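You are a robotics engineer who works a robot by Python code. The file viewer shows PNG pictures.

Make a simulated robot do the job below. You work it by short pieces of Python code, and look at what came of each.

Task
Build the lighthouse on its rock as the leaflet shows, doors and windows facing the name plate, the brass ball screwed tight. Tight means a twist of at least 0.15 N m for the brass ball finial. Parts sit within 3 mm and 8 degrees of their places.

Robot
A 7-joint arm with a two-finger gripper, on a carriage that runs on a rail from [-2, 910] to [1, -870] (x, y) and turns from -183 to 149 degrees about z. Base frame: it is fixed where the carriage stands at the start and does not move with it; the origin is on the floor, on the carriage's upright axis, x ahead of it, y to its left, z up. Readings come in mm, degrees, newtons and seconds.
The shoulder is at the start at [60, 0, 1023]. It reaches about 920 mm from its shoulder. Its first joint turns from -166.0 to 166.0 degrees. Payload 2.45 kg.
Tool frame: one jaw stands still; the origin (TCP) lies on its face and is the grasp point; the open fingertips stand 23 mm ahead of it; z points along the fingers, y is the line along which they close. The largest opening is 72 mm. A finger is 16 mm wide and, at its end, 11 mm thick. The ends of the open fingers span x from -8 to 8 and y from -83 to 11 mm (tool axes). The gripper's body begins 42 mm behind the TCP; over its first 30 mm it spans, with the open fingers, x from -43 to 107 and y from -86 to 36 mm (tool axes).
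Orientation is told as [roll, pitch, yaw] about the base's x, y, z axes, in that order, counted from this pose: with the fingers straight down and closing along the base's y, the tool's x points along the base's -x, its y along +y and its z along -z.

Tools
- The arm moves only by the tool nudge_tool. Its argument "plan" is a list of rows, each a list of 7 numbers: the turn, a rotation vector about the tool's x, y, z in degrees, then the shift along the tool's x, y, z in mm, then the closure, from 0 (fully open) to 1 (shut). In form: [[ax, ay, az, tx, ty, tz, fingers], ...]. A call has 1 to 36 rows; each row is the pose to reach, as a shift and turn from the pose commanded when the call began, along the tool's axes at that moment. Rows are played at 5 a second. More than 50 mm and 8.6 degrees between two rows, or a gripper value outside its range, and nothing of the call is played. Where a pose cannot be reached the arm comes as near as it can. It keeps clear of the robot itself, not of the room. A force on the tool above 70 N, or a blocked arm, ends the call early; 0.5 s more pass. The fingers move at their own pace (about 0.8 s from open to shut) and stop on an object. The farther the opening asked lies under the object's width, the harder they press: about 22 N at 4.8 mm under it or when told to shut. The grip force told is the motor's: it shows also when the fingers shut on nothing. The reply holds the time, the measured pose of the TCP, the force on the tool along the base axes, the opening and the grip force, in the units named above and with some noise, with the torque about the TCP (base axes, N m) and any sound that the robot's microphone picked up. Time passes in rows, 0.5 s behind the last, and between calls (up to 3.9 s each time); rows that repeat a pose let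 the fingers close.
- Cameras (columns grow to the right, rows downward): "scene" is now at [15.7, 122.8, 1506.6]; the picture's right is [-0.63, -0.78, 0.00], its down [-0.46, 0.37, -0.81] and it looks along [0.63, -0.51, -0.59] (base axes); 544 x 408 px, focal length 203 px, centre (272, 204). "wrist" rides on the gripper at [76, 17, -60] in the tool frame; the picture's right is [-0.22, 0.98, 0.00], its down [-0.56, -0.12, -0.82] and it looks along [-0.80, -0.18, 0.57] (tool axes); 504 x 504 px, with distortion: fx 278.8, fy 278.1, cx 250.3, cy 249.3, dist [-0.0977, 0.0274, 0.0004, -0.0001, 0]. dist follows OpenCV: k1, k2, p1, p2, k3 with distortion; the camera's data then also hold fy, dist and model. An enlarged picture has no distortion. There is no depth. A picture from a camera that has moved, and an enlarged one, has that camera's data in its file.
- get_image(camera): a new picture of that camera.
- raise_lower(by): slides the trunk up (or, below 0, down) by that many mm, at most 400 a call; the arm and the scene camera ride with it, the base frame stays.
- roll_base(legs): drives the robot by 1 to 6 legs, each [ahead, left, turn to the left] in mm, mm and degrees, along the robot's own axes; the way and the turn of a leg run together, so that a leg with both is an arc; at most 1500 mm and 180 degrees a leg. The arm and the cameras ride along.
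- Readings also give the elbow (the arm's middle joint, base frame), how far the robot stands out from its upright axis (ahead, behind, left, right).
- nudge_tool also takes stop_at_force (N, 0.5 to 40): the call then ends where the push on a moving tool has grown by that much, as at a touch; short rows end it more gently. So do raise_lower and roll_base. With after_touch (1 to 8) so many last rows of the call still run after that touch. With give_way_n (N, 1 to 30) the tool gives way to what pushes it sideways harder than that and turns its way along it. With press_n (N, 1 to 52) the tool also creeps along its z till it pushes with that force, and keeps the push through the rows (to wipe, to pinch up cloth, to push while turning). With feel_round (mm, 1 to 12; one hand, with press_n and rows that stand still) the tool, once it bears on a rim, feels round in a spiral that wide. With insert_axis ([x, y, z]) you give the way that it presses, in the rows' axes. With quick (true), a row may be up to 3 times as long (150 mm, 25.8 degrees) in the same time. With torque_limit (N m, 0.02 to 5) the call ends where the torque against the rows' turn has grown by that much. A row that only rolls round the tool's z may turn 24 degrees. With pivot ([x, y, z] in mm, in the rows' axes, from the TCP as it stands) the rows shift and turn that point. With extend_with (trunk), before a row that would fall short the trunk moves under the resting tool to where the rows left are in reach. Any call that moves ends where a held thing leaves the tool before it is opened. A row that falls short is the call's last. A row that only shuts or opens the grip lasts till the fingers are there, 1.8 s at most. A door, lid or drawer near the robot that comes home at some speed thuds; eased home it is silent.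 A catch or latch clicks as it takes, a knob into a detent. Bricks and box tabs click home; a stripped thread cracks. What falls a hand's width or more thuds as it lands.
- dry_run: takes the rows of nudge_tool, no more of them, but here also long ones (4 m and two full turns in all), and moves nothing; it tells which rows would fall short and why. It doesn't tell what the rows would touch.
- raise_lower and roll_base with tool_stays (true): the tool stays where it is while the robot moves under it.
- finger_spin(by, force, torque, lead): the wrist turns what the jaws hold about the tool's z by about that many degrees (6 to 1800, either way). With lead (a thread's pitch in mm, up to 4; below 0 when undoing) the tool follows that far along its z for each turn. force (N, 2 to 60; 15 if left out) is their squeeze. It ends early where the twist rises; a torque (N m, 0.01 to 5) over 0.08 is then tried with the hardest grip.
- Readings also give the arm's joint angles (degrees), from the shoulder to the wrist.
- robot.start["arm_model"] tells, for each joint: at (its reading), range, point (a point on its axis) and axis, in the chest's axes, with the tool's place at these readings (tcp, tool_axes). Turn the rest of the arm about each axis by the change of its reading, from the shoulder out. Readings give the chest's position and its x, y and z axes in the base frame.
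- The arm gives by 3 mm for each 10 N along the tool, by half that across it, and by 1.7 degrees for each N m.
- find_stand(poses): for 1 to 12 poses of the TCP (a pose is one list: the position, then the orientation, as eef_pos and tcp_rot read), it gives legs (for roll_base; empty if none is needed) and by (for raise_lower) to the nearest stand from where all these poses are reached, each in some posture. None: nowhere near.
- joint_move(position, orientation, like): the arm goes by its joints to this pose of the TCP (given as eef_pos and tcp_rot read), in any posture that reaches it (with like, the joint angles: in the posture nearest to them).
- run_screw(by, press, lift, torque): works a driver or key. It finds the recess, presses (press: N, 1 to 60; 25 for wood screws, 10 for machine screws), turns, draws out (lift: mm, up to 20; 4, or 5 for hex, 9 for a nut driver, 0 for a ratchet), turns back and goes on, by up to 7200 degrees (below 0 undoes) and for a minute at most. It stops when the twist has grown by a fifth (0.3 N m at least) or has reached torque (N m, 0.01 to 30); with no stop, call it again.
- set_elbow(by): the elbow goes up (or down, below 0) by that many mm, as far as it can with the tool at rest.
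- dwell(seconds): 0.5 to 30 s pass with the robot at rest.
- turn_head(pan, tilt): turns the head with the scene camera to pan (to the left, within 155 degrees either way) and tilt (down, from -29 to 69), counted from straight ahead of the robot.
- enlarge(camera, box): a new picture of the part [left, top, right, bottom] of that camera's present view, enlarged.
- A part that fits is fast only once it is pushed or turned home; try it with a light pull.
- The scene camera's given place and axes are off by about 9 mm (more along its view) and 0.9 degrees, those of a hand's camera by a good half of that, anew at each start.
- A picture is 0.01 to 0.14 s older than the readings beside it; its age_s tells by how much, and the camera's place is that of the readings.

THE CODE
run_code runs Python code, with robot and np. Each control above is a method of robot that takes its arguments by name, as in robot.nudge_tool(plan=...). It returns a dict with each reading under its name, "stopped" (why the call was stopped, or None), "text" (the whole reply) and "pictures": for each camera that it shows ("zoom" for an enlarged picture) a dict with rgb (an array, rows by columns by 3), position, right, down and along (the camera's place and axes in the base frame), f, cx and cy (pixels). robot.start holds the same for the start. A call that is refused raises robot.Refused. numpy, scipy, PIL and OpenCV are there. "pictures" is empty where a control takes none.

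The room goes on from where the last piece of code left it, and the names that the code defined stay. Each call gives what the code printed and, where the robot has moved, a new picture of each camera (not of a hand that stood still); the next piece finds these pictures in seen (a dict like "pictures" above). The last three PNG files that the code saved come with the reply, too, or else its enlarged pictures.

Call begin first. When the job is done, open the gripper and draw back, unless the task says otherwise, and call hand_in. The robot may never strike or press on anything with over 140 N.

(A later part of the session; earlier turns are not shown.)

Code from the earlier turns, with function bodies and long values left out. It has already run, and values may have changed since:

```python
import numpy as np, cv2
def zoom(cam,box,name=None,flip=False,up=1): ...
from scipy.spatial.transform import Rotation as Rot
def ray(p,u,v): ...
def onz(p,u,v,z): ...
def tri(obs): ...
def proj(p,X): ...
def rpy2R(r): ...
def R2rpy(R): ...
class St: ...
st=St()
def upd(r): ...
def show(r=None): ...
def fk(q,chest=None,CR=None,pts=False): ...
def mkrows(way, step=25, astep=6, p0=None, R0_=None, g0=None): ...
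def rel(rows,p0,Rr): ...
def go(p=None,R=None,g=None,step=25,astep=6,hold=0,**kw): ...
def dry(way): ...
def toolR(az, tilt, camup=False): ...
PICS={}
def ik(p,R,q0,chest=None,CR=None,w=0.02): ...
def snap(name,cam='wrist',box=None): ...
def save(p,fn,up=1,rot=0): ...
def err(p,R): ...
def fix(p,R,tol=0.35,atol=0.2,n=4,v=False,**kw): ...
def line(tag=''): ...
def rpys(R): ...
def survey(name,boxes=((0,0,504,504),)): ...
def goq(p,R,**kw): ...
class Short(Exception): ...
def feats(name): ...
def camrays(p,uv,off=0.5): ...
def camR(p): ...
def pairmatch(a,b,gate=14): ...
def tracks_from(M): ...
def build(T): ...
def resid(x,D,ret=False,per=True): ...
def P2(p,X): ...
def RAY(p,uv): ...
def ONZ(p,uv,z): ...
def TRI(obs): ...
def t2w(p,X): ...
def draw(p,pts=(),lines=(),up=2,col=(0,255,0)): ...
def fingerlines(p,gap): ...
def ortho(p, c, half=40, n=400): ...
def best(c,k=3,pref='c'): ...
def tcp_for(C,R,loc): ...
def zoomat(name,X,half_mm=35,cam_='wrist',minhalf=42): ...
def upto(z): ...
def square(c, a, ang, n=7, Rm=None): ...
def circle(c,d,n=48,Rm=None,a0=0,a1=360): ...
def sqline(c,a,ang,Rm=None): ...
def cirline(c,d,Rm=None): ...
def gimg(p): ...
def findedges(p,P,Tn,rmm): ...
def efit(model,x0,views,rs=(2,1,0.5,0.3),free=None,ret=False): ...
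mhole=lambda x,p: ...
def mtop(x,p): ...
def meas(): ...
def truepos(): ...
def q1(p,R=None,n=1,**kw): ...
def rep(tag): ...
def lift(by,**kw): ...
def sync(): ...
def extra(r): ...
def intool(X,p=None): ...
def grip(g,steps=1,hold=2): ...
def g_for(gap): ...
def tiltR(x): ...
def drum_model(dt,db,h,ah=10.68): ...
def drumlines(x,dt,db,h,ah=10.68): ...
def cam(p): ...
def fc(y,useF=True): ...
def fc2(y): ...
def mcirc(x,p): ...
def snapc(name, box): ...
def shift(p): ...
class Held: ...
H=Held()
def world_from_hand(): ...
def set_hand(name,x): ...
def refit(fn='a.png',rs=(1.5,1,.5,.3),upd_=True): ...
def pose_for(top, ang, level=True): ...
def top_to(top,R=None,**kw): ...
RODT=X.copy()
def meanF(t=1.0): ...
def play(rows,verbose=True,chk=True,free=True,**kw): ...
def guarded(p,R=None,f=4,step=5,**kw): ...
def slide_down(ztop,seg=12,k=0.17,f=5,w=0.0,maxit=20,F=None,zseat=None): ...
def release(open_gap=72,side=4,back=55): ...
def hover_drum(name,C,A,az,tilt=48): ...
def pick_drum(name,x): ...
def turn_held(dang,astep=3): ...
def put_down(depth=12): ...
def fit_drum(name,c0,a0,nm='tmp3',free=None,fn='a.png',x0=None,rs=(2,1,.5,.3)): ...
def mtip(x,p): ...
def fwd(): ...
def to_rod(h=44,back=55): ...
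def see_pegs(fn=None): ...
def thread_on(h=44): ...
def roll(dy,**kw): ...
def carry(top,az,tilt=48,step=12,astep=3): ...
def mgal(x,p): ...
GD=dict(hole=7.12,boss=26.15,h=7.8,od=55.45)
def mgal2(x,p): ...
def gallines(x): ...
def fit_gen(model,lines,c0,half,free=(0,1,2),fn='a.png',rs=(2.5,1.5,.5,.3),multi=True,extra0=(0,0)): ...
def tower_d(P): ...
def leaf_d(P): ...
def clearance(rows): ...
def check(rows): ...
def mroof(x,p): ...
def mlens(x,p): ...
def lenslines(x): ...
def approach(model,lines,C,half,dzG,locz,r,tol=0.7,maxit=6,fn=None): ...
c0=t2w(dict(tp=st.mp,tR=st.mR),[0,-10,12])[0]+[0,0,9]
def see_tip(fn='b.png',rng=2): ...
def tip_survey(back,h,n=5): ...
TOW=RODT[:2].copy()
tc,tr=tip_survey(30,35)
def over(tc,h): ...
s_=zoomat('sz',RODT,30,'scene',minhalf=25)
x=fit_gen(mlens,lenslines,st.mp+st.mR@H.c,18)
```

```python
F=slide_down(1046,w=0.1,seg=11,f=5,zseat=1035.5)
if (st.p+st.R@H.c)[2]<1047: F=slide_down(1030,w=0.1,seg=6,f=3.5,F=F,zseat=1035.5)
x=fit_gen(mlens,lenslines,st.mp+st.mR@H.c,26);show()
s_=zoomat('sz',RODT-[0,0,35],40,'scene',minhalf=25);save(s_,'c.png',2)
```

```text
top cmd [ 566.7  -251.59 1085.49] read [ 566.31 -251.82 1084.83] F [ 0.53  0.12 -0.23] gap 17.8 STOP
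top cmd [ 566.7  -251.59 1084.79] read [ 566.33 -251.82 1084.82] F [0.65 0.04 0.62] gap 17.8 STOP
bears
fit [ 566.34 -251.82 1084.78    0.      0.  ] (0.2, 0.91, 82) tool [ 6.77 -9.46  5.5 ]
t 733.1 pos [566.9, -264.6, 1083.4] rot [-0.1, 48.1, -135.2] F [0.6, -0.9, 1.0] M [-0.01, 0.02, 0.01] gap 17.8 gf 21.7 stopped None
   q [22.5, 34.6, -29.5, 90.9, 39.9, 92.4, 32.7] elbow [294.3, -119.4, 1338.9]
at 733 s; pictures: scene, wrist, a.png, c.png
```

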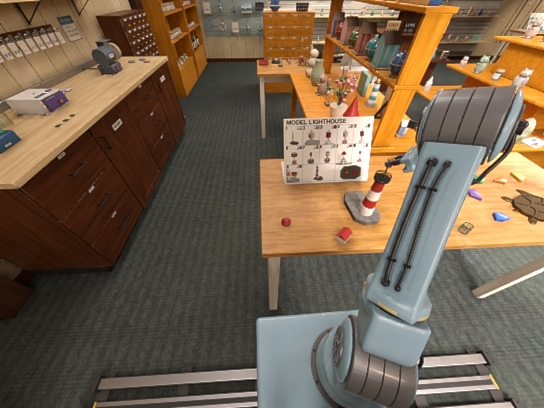

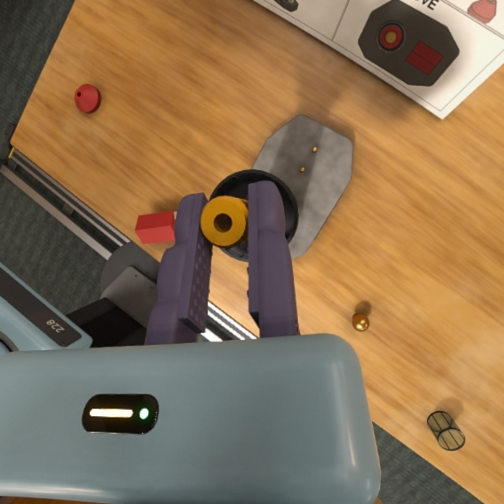

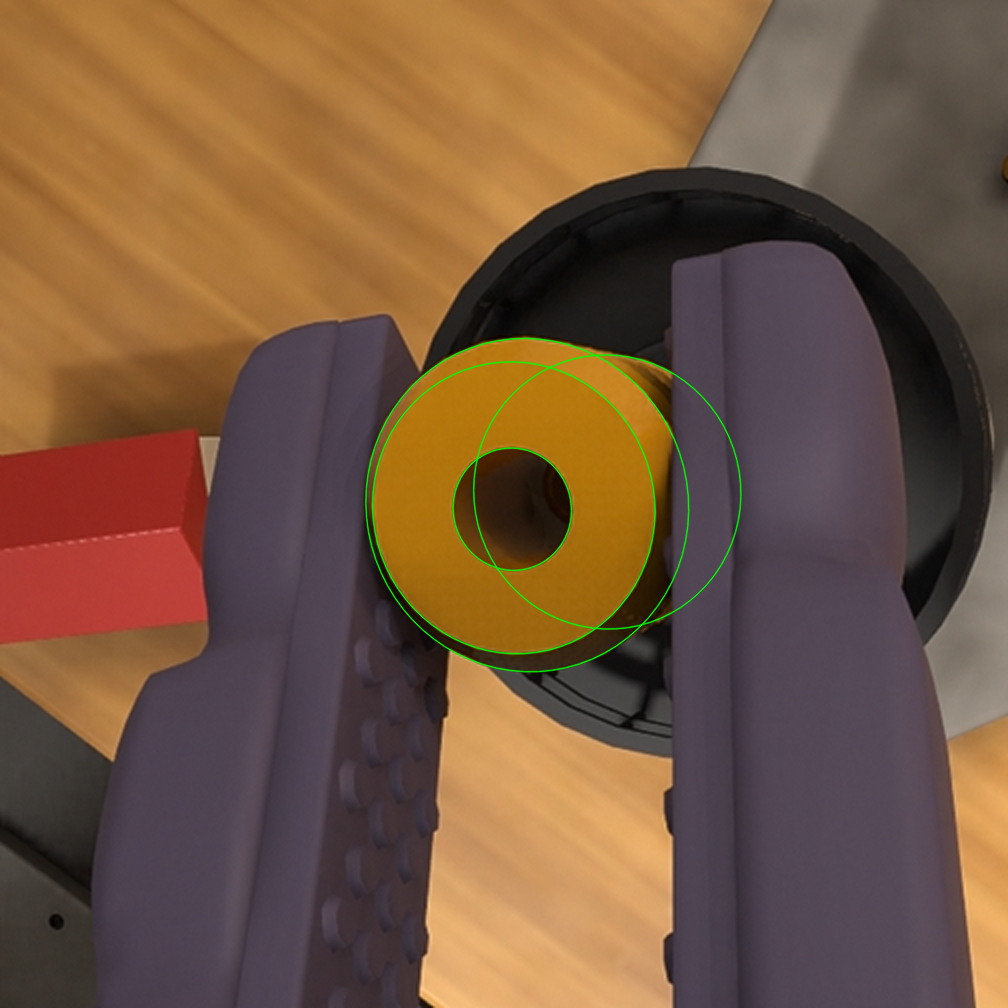

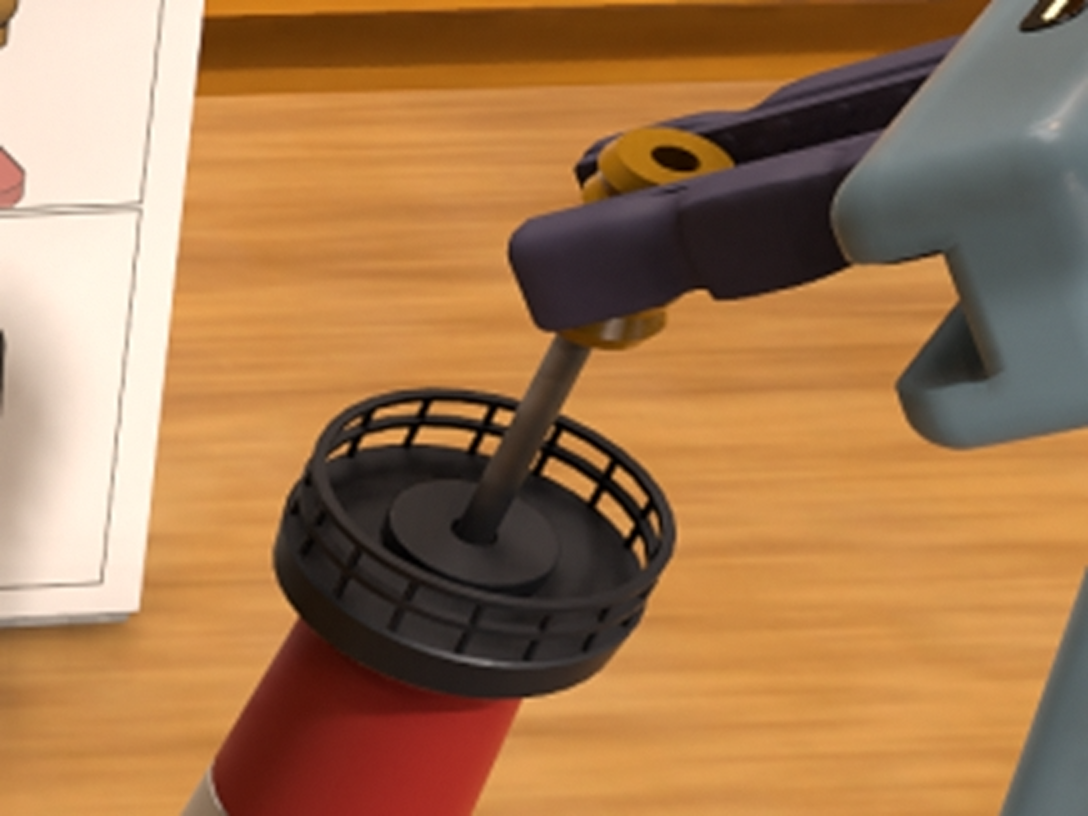

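```python
def wiggle_down(ztarget,offs,f=3.5,up=2.0):
    c0=(st.p+st.R@H.c).copy()
    for o in offs:
        z=(st.p+st.R@H.c)[2]
        play([(top_to([c0[0]+o[0],c0[1]+o[1],z+up]),st.R,st.grip)],verbose=False,free=False,chk=False)
        r=go(top_to([c0[0]+o[0],c0[1]+o[1],ztarget]),step=1.5,stop_at_force=f,verbose=False,free=False,chk=False)
        F=meanF(0.6);print(o,st.mp+st.mR@H.c,F,'STOP' if r['stopped'] else 'through')
        if not r['stopped']: return True
    return False
ok=wiggle_down(1077,[(0.5,0),(0.5,0.5),(0.5,-0.5),(0,0),(1,0),(-0.5,0)])
if ok:
    F=slide_down(1046,w=0.1,seg=11,f=5,zseat=1035.5)
    if (st.p+st.R@H.c)[2]<1047: F=slide_down(1030,w=0.1,seg=6,f=3.5,F=F,zseat=1035.5)
x=fit_gen(mlens,lenslines,st.mp+st.mR@H.c,26);show()
s_=zoomat('sz',RODT-[0,0,35],40,'scene',minhalf=25);save(s_,'c.png',2)
```

```text
(0.5, 0) [ 567.42 -252.32 1081.12] [-1.15  0.34 -0.16] STOP
(0.5, 0.5) [ 567.95 -251.82 1079.22] [-0.19 -0.18  0.04] through
top cmd [ 567.2  -251.09 1066.  ] read [ 566.64 -251.42 1065.93] F [-0.4  -0.15  0.06] gap 17.8 
top cmd [ 567.2  -251.09 1055.  ] read [ 566.65 -252.12 1056.92] F [-0.21  0.39 -0.07] gap 17.8 
top cmd [ 567.2  -251.09 1046.  ] read [ 567.05 -251.92 1047.12] F [-0.25 -0.38 -0.41] gap 17.8 
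reached
top cmd [ 567.2  -251.09 1040.  ] read [ 566.25 -251.92 1041.92] F [0.54 0.23 0.62] gap 17.8 
top cmd [ 567.2  -251.09 1040.  ] read [ 566.25 -251.92 1041.72] F [-0.15 -0.04  0.23] gap 17.8 STOP
top cmd [ 567.2  -251.09 1040.  ] read [ 566.24 -252.02 1041.73] F [ 0.24 -0.01  0.03] gap 17.8 STOP
bears
fit [ 566.27 -252.05 1041.88    0.      0.  ] (0.19, 0.86, 81) tool [ 6.91 -9.42  5.38]
t 748.5 pos [566.8, -264.8, 1040.3] rot [-0.2, 48.1, -135.3] F [0.4, 1.0, 0.0] M [0.0, 0.01, 0.0] gap 17.8 gf 22.1 stopped None
   q [23.1, 37.7, -28.3, 93.8, 43.8, 89.0, 28.7] elbow [310.1, -130.3, 1322.3]
at 748 s; pictures: scene, wrist, a.png, c.png
```

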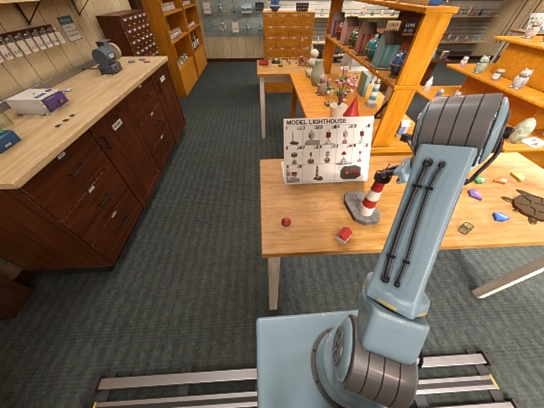

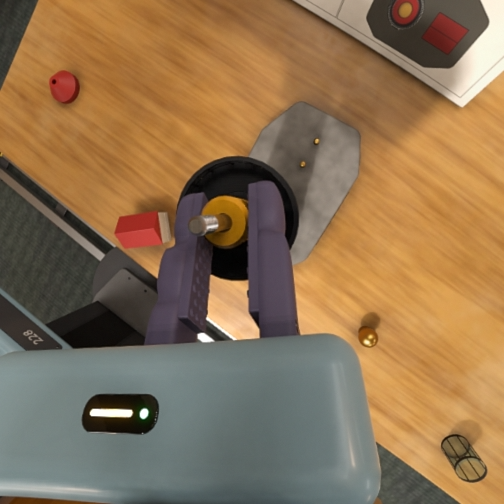

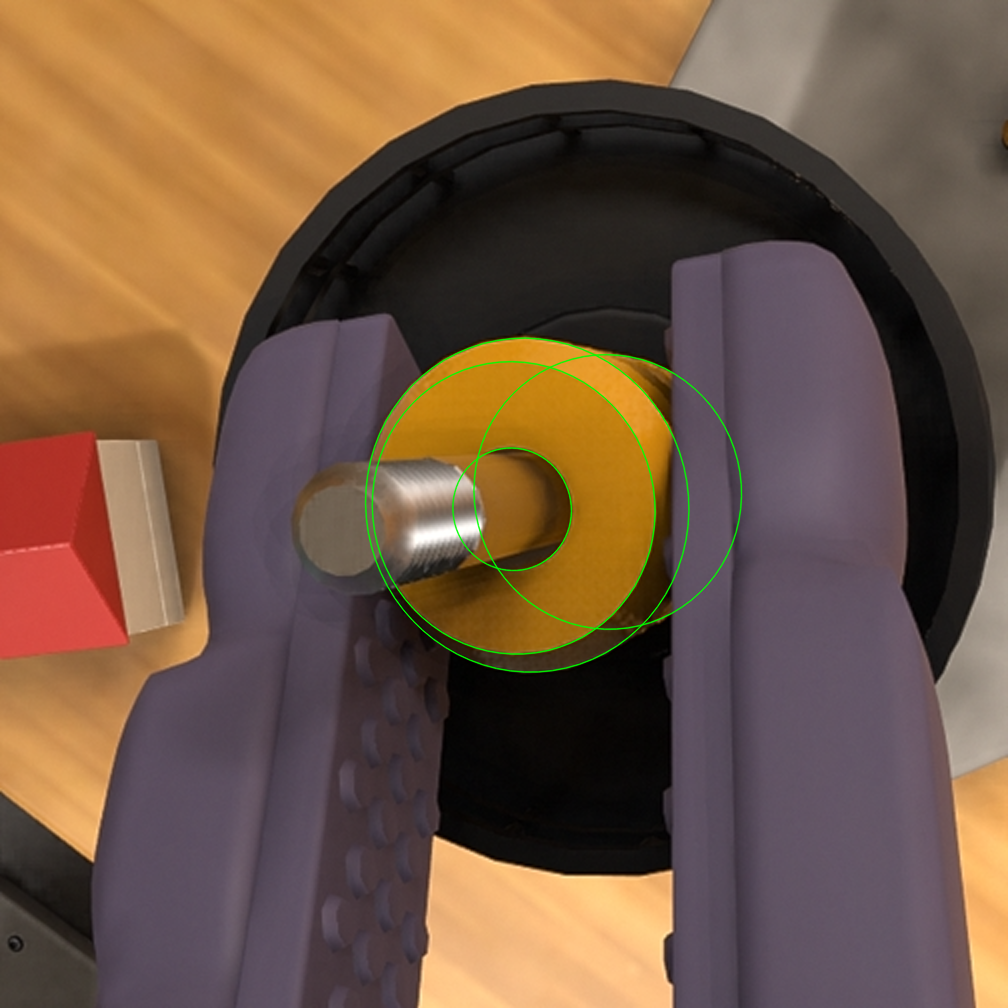

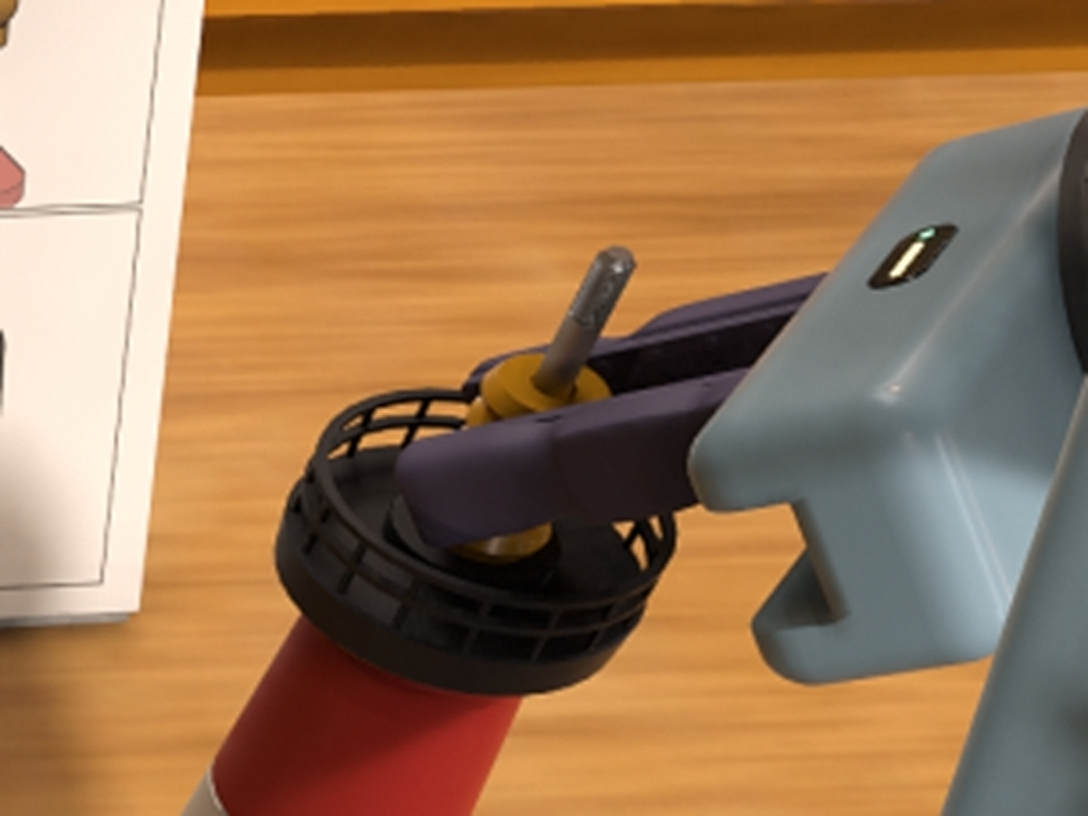

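```python
p=zoomat('g',[*TOW,1010],38)
def mrail(x,p): return circle(np.array(x[:3]),GD['od'],n=72)
xr,q=efit(mrail,[*TOW,1014],[p],rs=(3,1.5,.5,.3));print('rail top',xr,q)
save(draw(p,lines=[cirline(xr,GD['od']),cirline(xr-[0,0,7.8],GD['boss'])]),'a.png')
ok=wiggle_down(1032,[(0,-0.5),(-0.5,-0.5),(0.4,0),(-0.5,0.3)],f=4)
s_=zoomat('sz',RODT-[0,0,35],40,'scene',minhalf=25);save(s_,'c.png',2)
```

```text
rail top [ 566.55 -251.75 1020.82] (0.39, 0.72, 61)
(0, -0.5) [ 566.65 -251.62 1041.73] [ 0.03 -0.15  0.42] STOP
(-0.5, -0.5) [ 566.75 -252.12 1042.33] [-0.55  1.07  0.27] STOP
(0.4, 0) [ 567.23 -252.12 1042.94] [-0.02  0.29  0.26] STOP
(-0.5, 0.3) [ 566.05 -252.02 1042.33] [ 0.24 -0.03  0.31] STOP
at 758 s; pictures: scene, wrist, a.png, c.png
```

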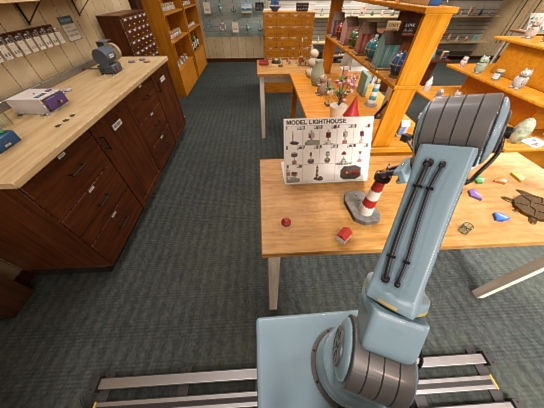

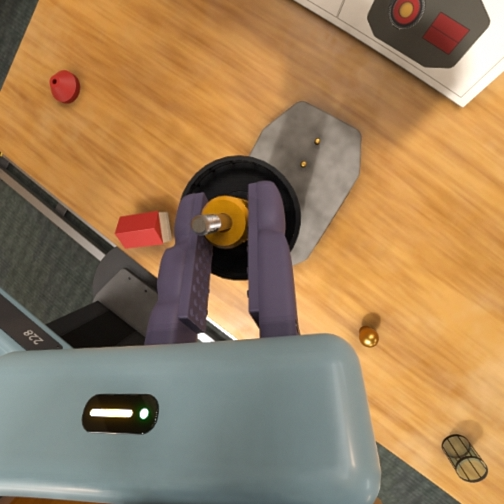

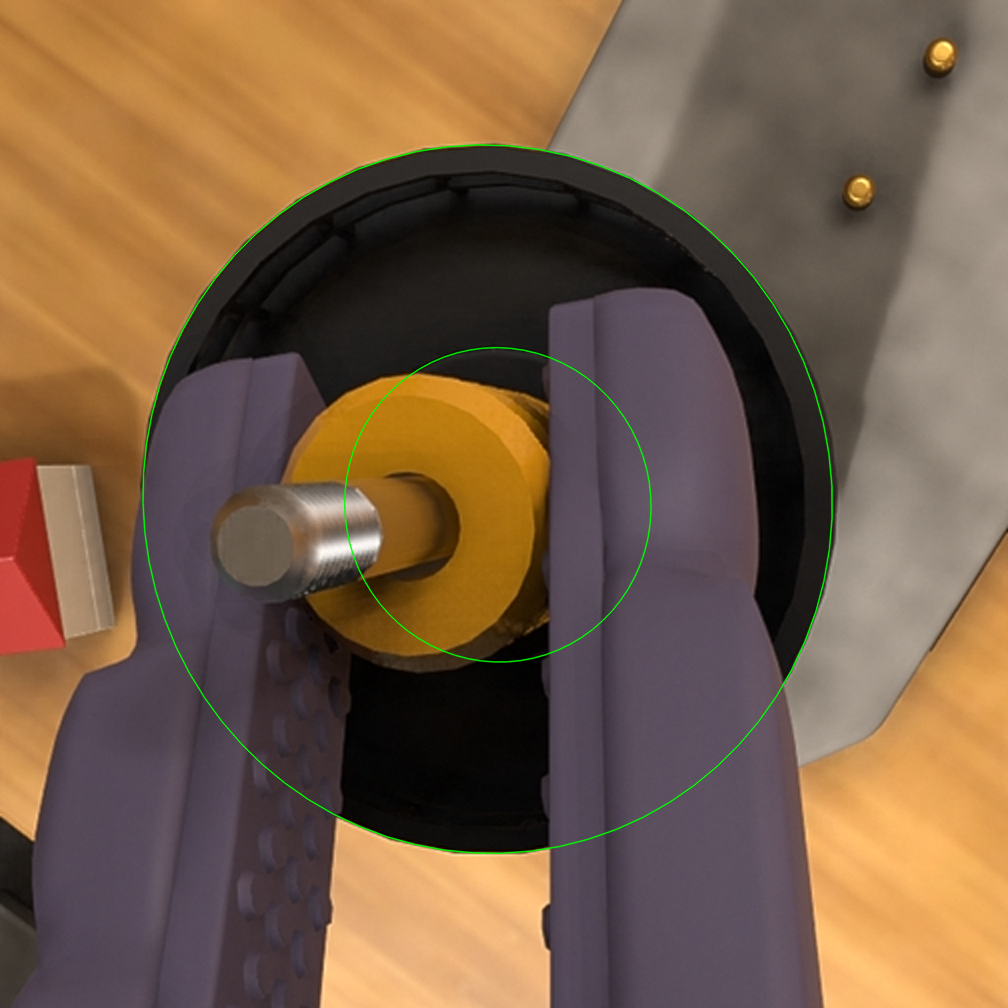

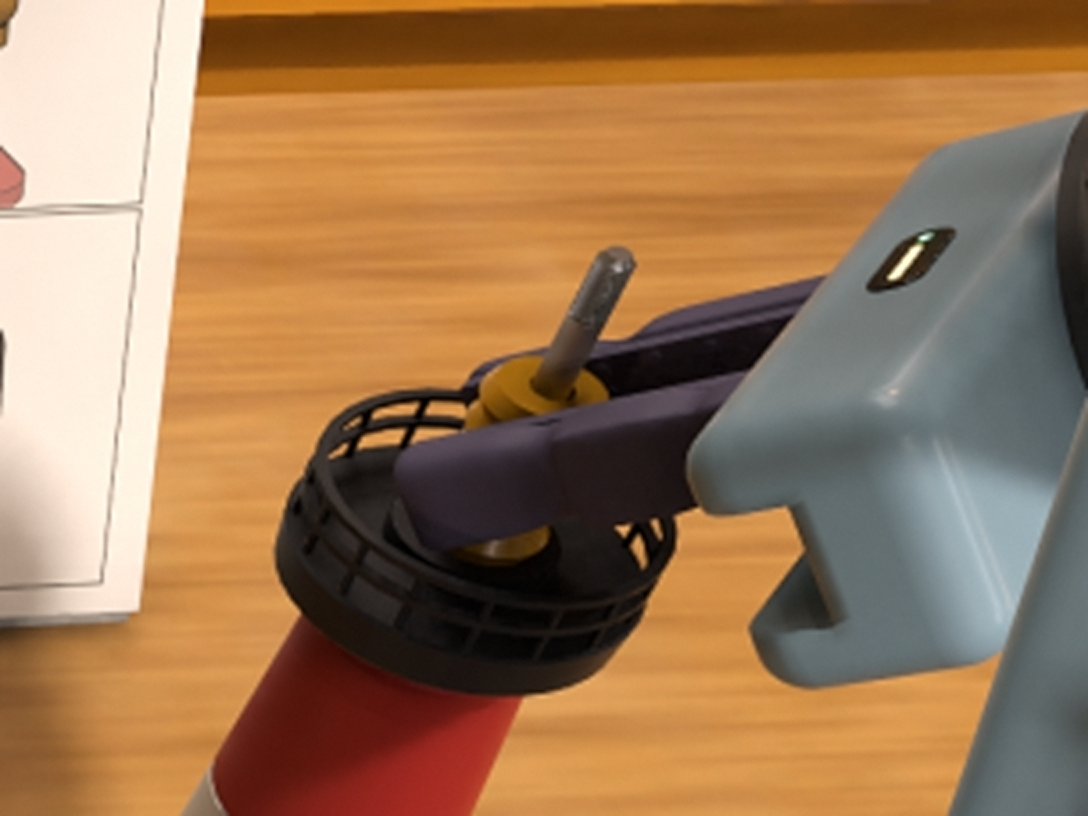

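```python
def slide_up(ztop,seg=12,k=0.17,f=5):
    F=meanF(0.6)
    for it in range(20):
        zt=(st.p+st.R@H.c)[2]
        if zt>=ztop-0.2: break
        lat=F[:2]*k*(np.linalg.norm(F[:2])>0.7)
        r=go(st.p+[*lat,min(seg,ztop-zt)],step=3,stop_at_force=f,verbose=False,free=False,chk=False)
        F=meanF(0.6);print('up',st.mp+st.mR@H.c,F,st.last['finger_gap'],'STOP' if r['stopped'] else '')
slide_up(1112)
carry([460,-340,1112],45);carry([460,-340,840],45,step=15)
put_down(16);show()
x=fit_gen(mlens,lenslines,st.mp+st.mR@H.c,18,fn=None);LENS=x[:3].copy()
grip(g_for(34),hold=4)
guarded(st.p+st.R@[0,6,0],step=2);guarded(st.p+[0,0,45])
x=fit_gen(mlens,lenslines,LENS,18,free=(0,1))
s_=zoomat('sz',[*TOW,950],140,'scene',minhalf=25);save(s_,'c.png',2)
```

```text
up [ 567.35 -252.82 1054.23] [-0.17  0.37  0.24] 17.9 
up [ 565.65 -251.12 1065.93] [ 0.2  -0.17  0.14] 17.2 
up [ 566.15 -252.02 1078.53] [0.35 0.37 0.02] 17.2 
up [ 565.65 -251.42 1089.13] [-0.05  0.33 -0.38] 17.2 
up [ 567.35 -251.12 1100.83] [ 0.04 -0.03 -0.1 ] 17.2 
up [ 565.65 -252.02 1111.23] [-0.01  0.22  0.25] 17.2 
STOPPED stopped in row 10: the force on the tool changed by as much as was ask [ 461.6 -353.2  827.2] [0.8, 0.5, 0.3]
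[ 0.19  0.02 -0.14]
t 780.4 pos [461.5, -353.2, 827.2] rot [-0.1, 48.0, -134.9] F [-0.1, -0.5, 0.0] M [-0.04, -0.01, -0.01] gap 17.2 gf 21.4 stopped None
   q [41.4, 58.2, -22.5, 97.9, 49.3, 85.5, -0.2] elbow [326.7, -256.6, 1209.2]
fit [ 460.88 -340.41  828.53    0.      0.  ] (0.17, 0.89, 83) tool [ 6.76 -9.46  5.53]
grip 0.5277777777777778 gap 34.2 gf 0.1 F [0.2, -0.3, -0.2] mean force: [-0.06, -0.06, 0.16]
fit [ 460.74 -339.24  828.53    0.      0.  ] (0.67, 0.65, 78) tool [-24.56 -15.64  35.02]
at 785 s; pictures: scene, wrist, a.png, c.png
```

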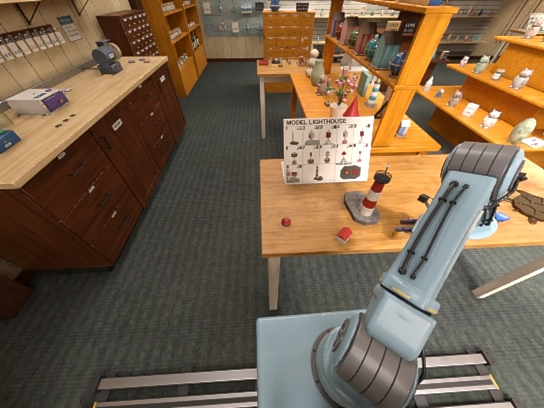

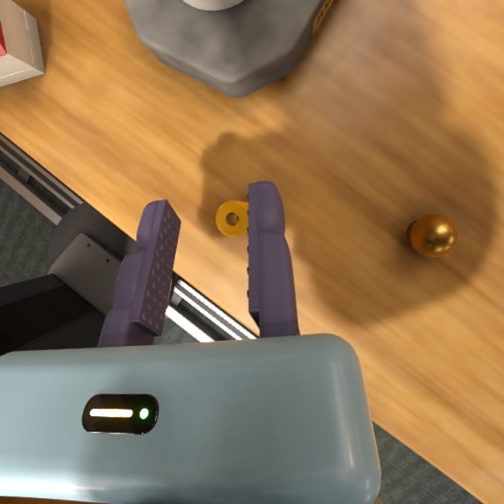

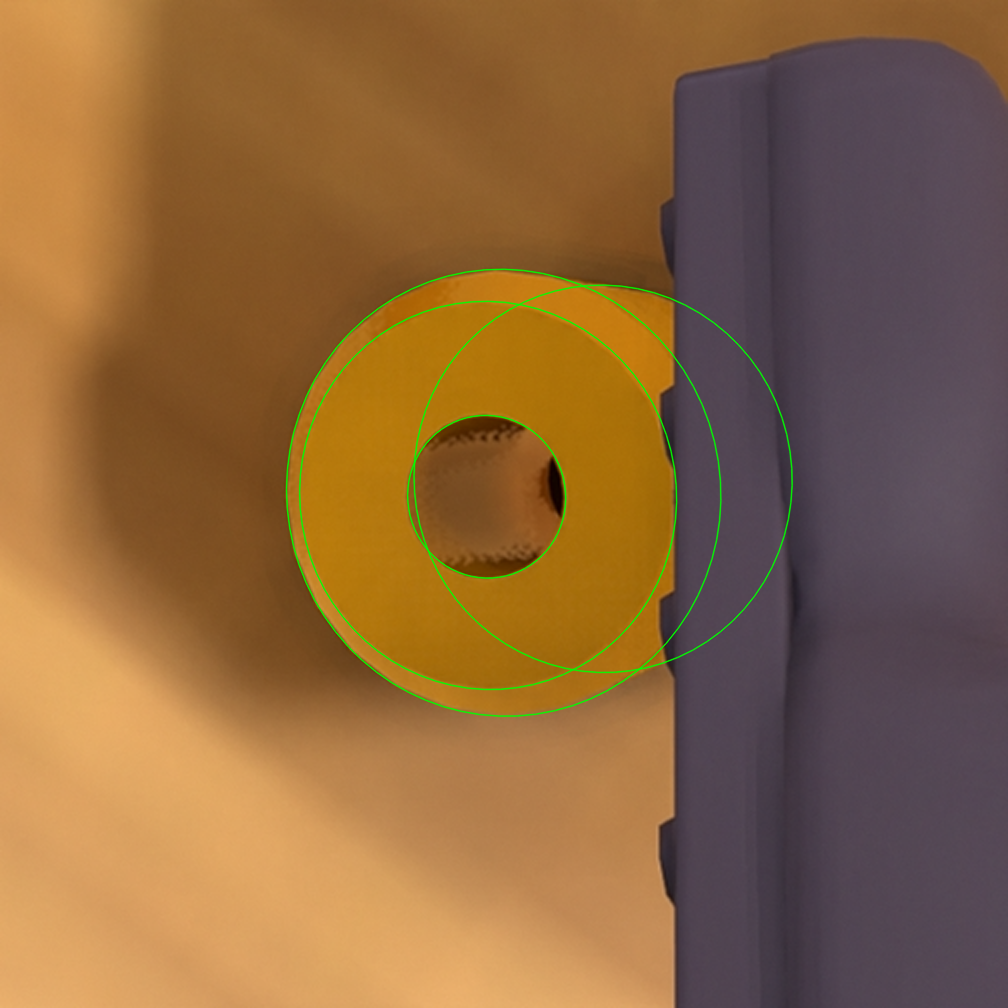

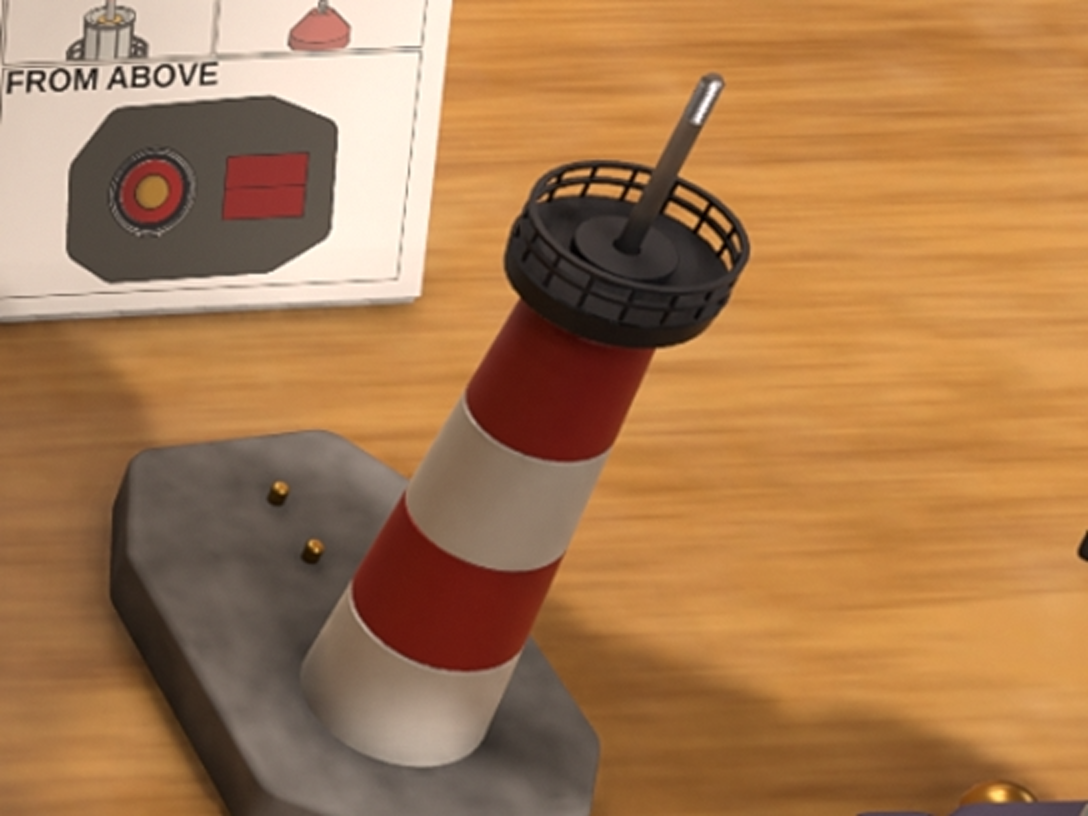

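```python
R=toolR(55,48,True)
goq([470,-350,1080],R,step=20,g=0)
GC=np.array([566.7,-251.7,1013.])
goq(tcp_for(GC+[0,0,30]-fwd()*45,R,[0,-35,13]),R,step=15)
goq(tcp_for(GC+[0,0,30],R,[0,-35,13]),R,step=8,stop_at_force=3)
x=fit_gen(mgal2,gallines,GC,38,fn='b.png')
PICS['galnow']=PICS['tmp3'];GN=x.copy()
im=ortho(PICS['galnow'],x[:3]+[0,0,0],32,700)
save((255*(im/255.)**0.55).astype(np.uint8),'a.png')
```

```text
fit [ 567.25 -252.79 1012.83    0.      0.  ] (0.49, 0.88, 84) tool [-21.93 -35.43  32.78]
at 792 s; pictures: scene, wrist, b.png, a.png
```

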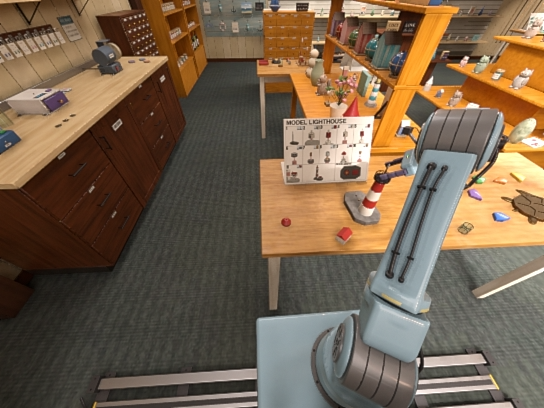

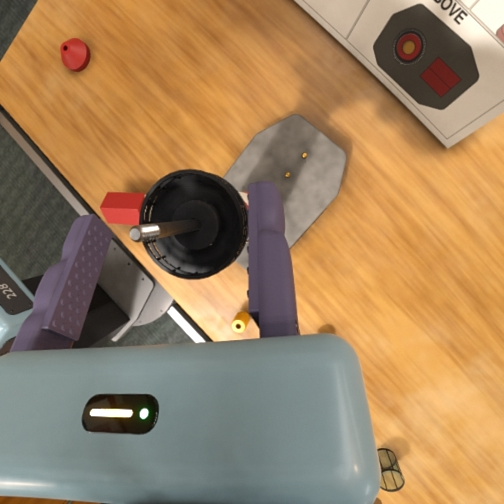

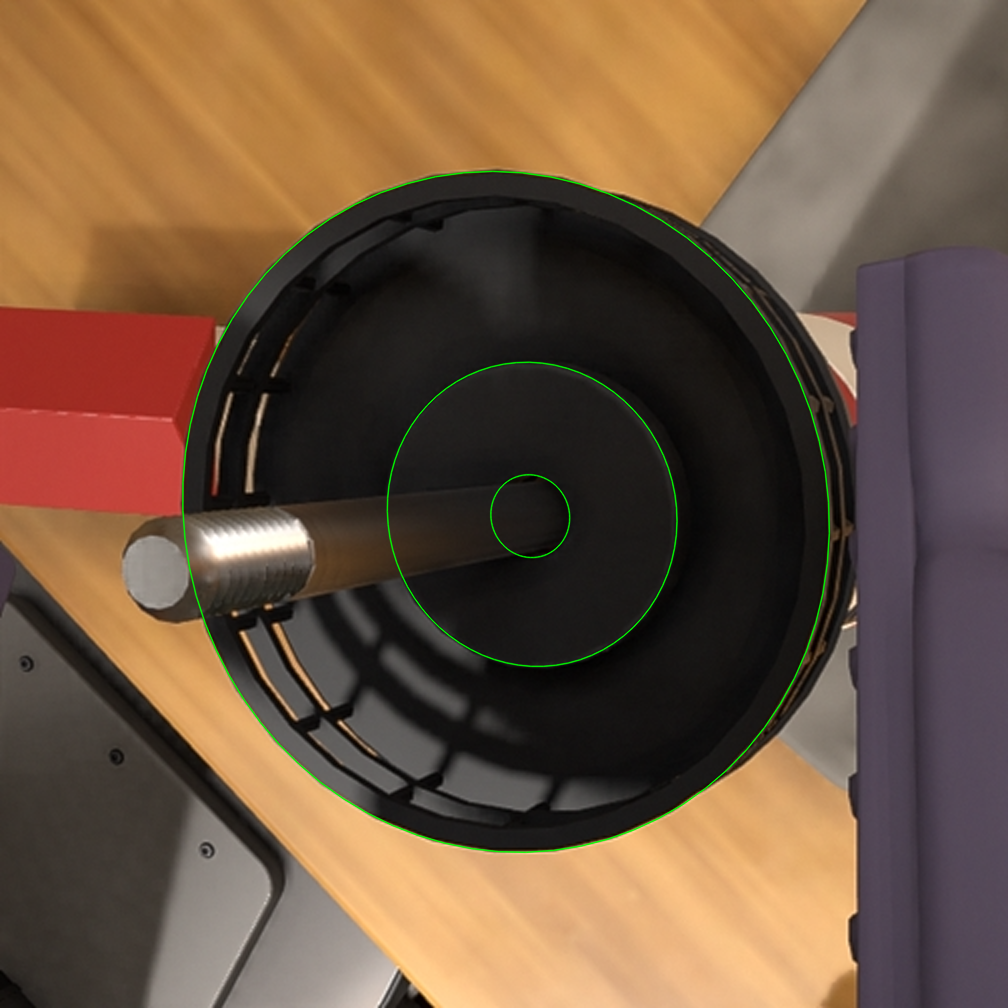

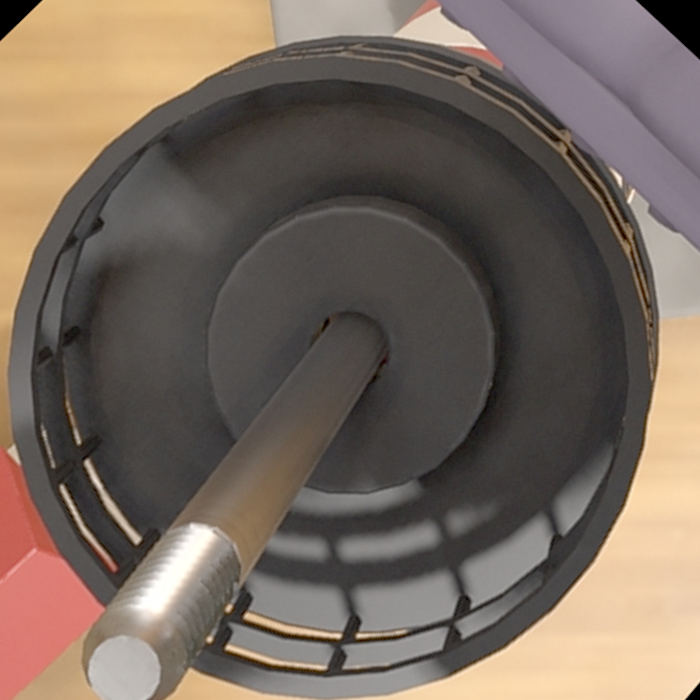

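```python
GC=np.array([566.9,-252.0,1012.9])
x=approach(mgal2,gallines,GC,38,-3.8,13,27.3,tol=0.45,maxit=8)
print(meanF())
grip(g_for(59),hold=2);grip(g_for(53.5),hold=4)
x=fit_gen(mgal2,gallines,GC,38,fn='b.png');H.c=intool(x[:3]);H.name='gal';print(meanF())
```

```text
fit [ 567.42 -251.72 1012.57    0.      0.  ] (0.27, 0.89, 81) tool [ -1.42 -34.37  15.29]
adjust [ 1.39 -6.07 -0.25]
fit [ 567.35 -251.83 1013.62    0.      0.  ] (0.43, 0.88, 82) tool [ -3.47 -28.94  16.16]
adjust [-0.65 -0.65  0.61]
STOPPED stopped in row 1: the force on the tool changed by as much as was aske [ 584.7 -275.8 1026.4] [0.3, 0.7, 0.0]
fit [ 566.96 -252.1  1015.79    0.      0.  ] (0.78, 0.72, 83) tool [ -1.67 -28.07  14.1 ]
adjust [ 1.15  0.23 -1.44]
fit [ 566.06 -251.85 1013.03    0.      0.  ] (0.71, 0.73, 81) tool [ -5.16 -29.07  16.76]
adjust [-2.34 -0.78  1.22]
STOPPED stopped in row 2: the force on the tool changed by as much as was aske [ 584.6 -275.6 1027.5] [1.4, -0.2, -0.1]
fit [ 565.99 -251.75 1013.03    0.      0.  ] (0.53, 0.78, 83) tool [ -4.85 -28.87  16.36]
adjust [-2.02 -0.58  0.82]
fit [ 565.76 -251.94 1013.6     0.      0.  ] (0.49, 0.7, 84) tool [ -2.34 -28.11  14.81]
adjust [ 0.49  0.19 -0.73]
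[ 2.68 -1.43  1.22]
grip 0.18055555555555558 gap 58.7 gf 0.1 F [1.5, -1.0, -0.1] mean force: [2.98, -1.15, 0.9]
grip 0.2569444444444444 gap 55.7 gf 10.2 F [1.6, 0.0, 1.1] mean force: [2.49, -1.32, 1.19]
fit [ 567.06 -251.71 1012.55    0.      0.  ] (0.7, 0.7, 86) tool [ -1.87 -27.77  14.47]
[ 2.89 -0.93  0.72]
at 803 s; pictures: scene, wrist, b.png
```

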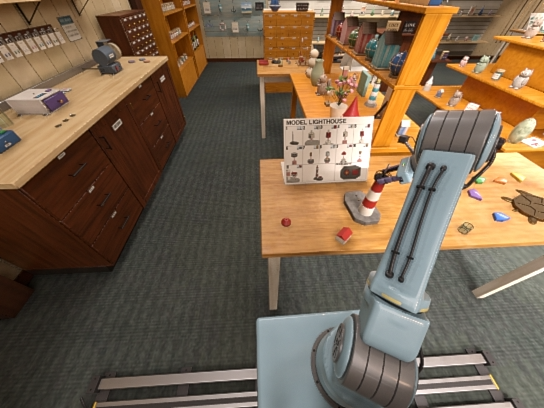

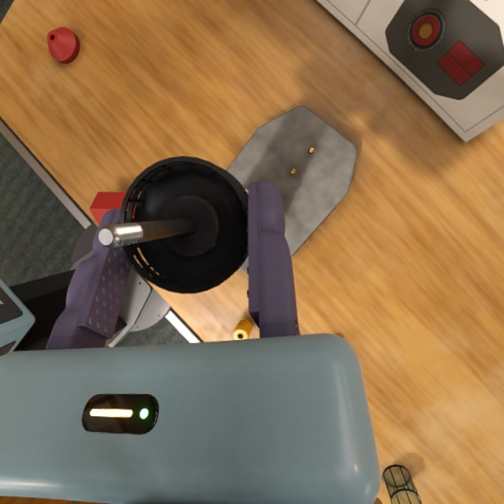

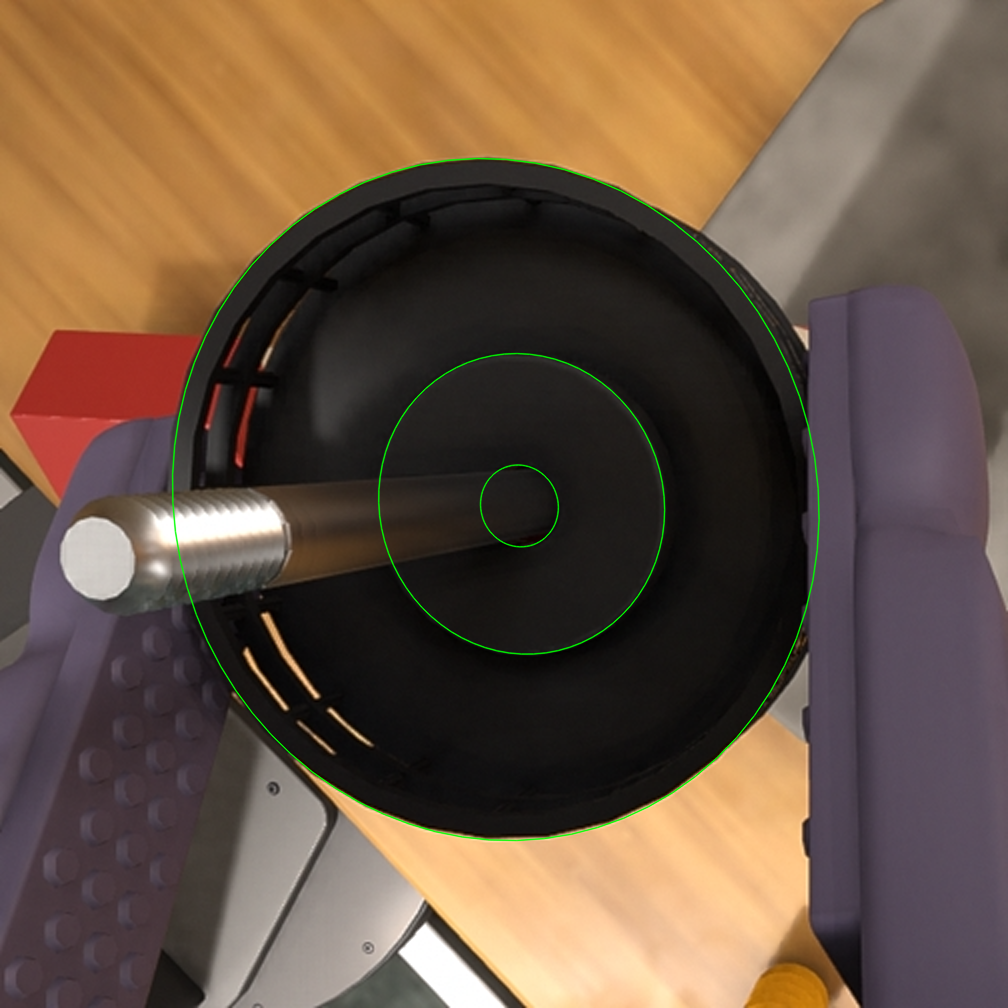

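```python
def relax(n=4,k=0.25,tol=0.9,useZ=False):
    for i in range(n):
        F=meanF(0.6)
        if np.linalg.norm(F[:2])<tol: break
        d=np.r_[F[:2]*k,0];d*=max(1,0.9/np.linalg.norm(d)) if np.linalg.norm(d)>0.5 else 1
        play([(st.p+d,st.R,st.grip)],verbose=False,free=False,chk=False)
    print('relaxed',F);return F
def turn_about(dang,**kw):
    top=st.p+st.R@H.c;R0_=st.R.copy();n=max(1,int(np.ceil(abs(dang)/2.5)));rows=[]
    for k in range(1,n+1):
        Rk=Rot.from_euler('z',dang*k/n,degrees=True).as_matrix()@R0_;rows.append((top-Rk@H.c,Rk,st.grip))
    return play(rows,verbose=False,free=False,**kw)
relax()
z0=(st.p+st.R@H.c)[2];cur=0
for a in (6.2,-16.3,28.7):
    play([(st.p+[0,0,2.5],st.R,st.grip)],verbose=False,free=False,chk=False)
    turn_about(a-cur);cur=a;relax()
    c=st.p+st.R@H.c
    r=go(top_to([c[0],c[1],z0-5]),step=1.5,stop_at_force=3.5,verbose=False,free=False,chk=False)
    print(a,st.mp+st.mR@H.c,meanF(0.6),'STOP' if r['stopped'] else 'through')
    if (st.mp+st.mR@H.c)[2]<1009.5: break
x=fit_gen(mgal2,gallines,st.mp+st.mR@H.c,38,fn='b.png')
s_=zoomat('sz',[*TOW,1000],50,'scene',minhalf=25);save(s_,'c.png',2)
```

```text
relaxed [-0.14 -0.22  0.22]
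relaxed [ 0.08 -0.08 -0.18]
6.2 [ 568.14 -252.88 1013.36] [-0.03  0.52  0.5 ] STOP
relaxed [-0.13  0.17 -0.32]
-16.3 [ 566.8  -252.15 1013.16] [ 0.23 -0.16  0.3 ] STOP
relaxed [-0.01  0.2  -0.56]
28.7 [ 566.74 -251.6  1012.7 ] [1.87 0.15 0.87] STOP
fit [ 566.37 -251.32 1013.1     0.      0.  ] (0.6, 0.69, 83) tool [ -1.79 -27.75  14.46]
at 823 s; pictures: scene, wrist, b.png, c.png
```

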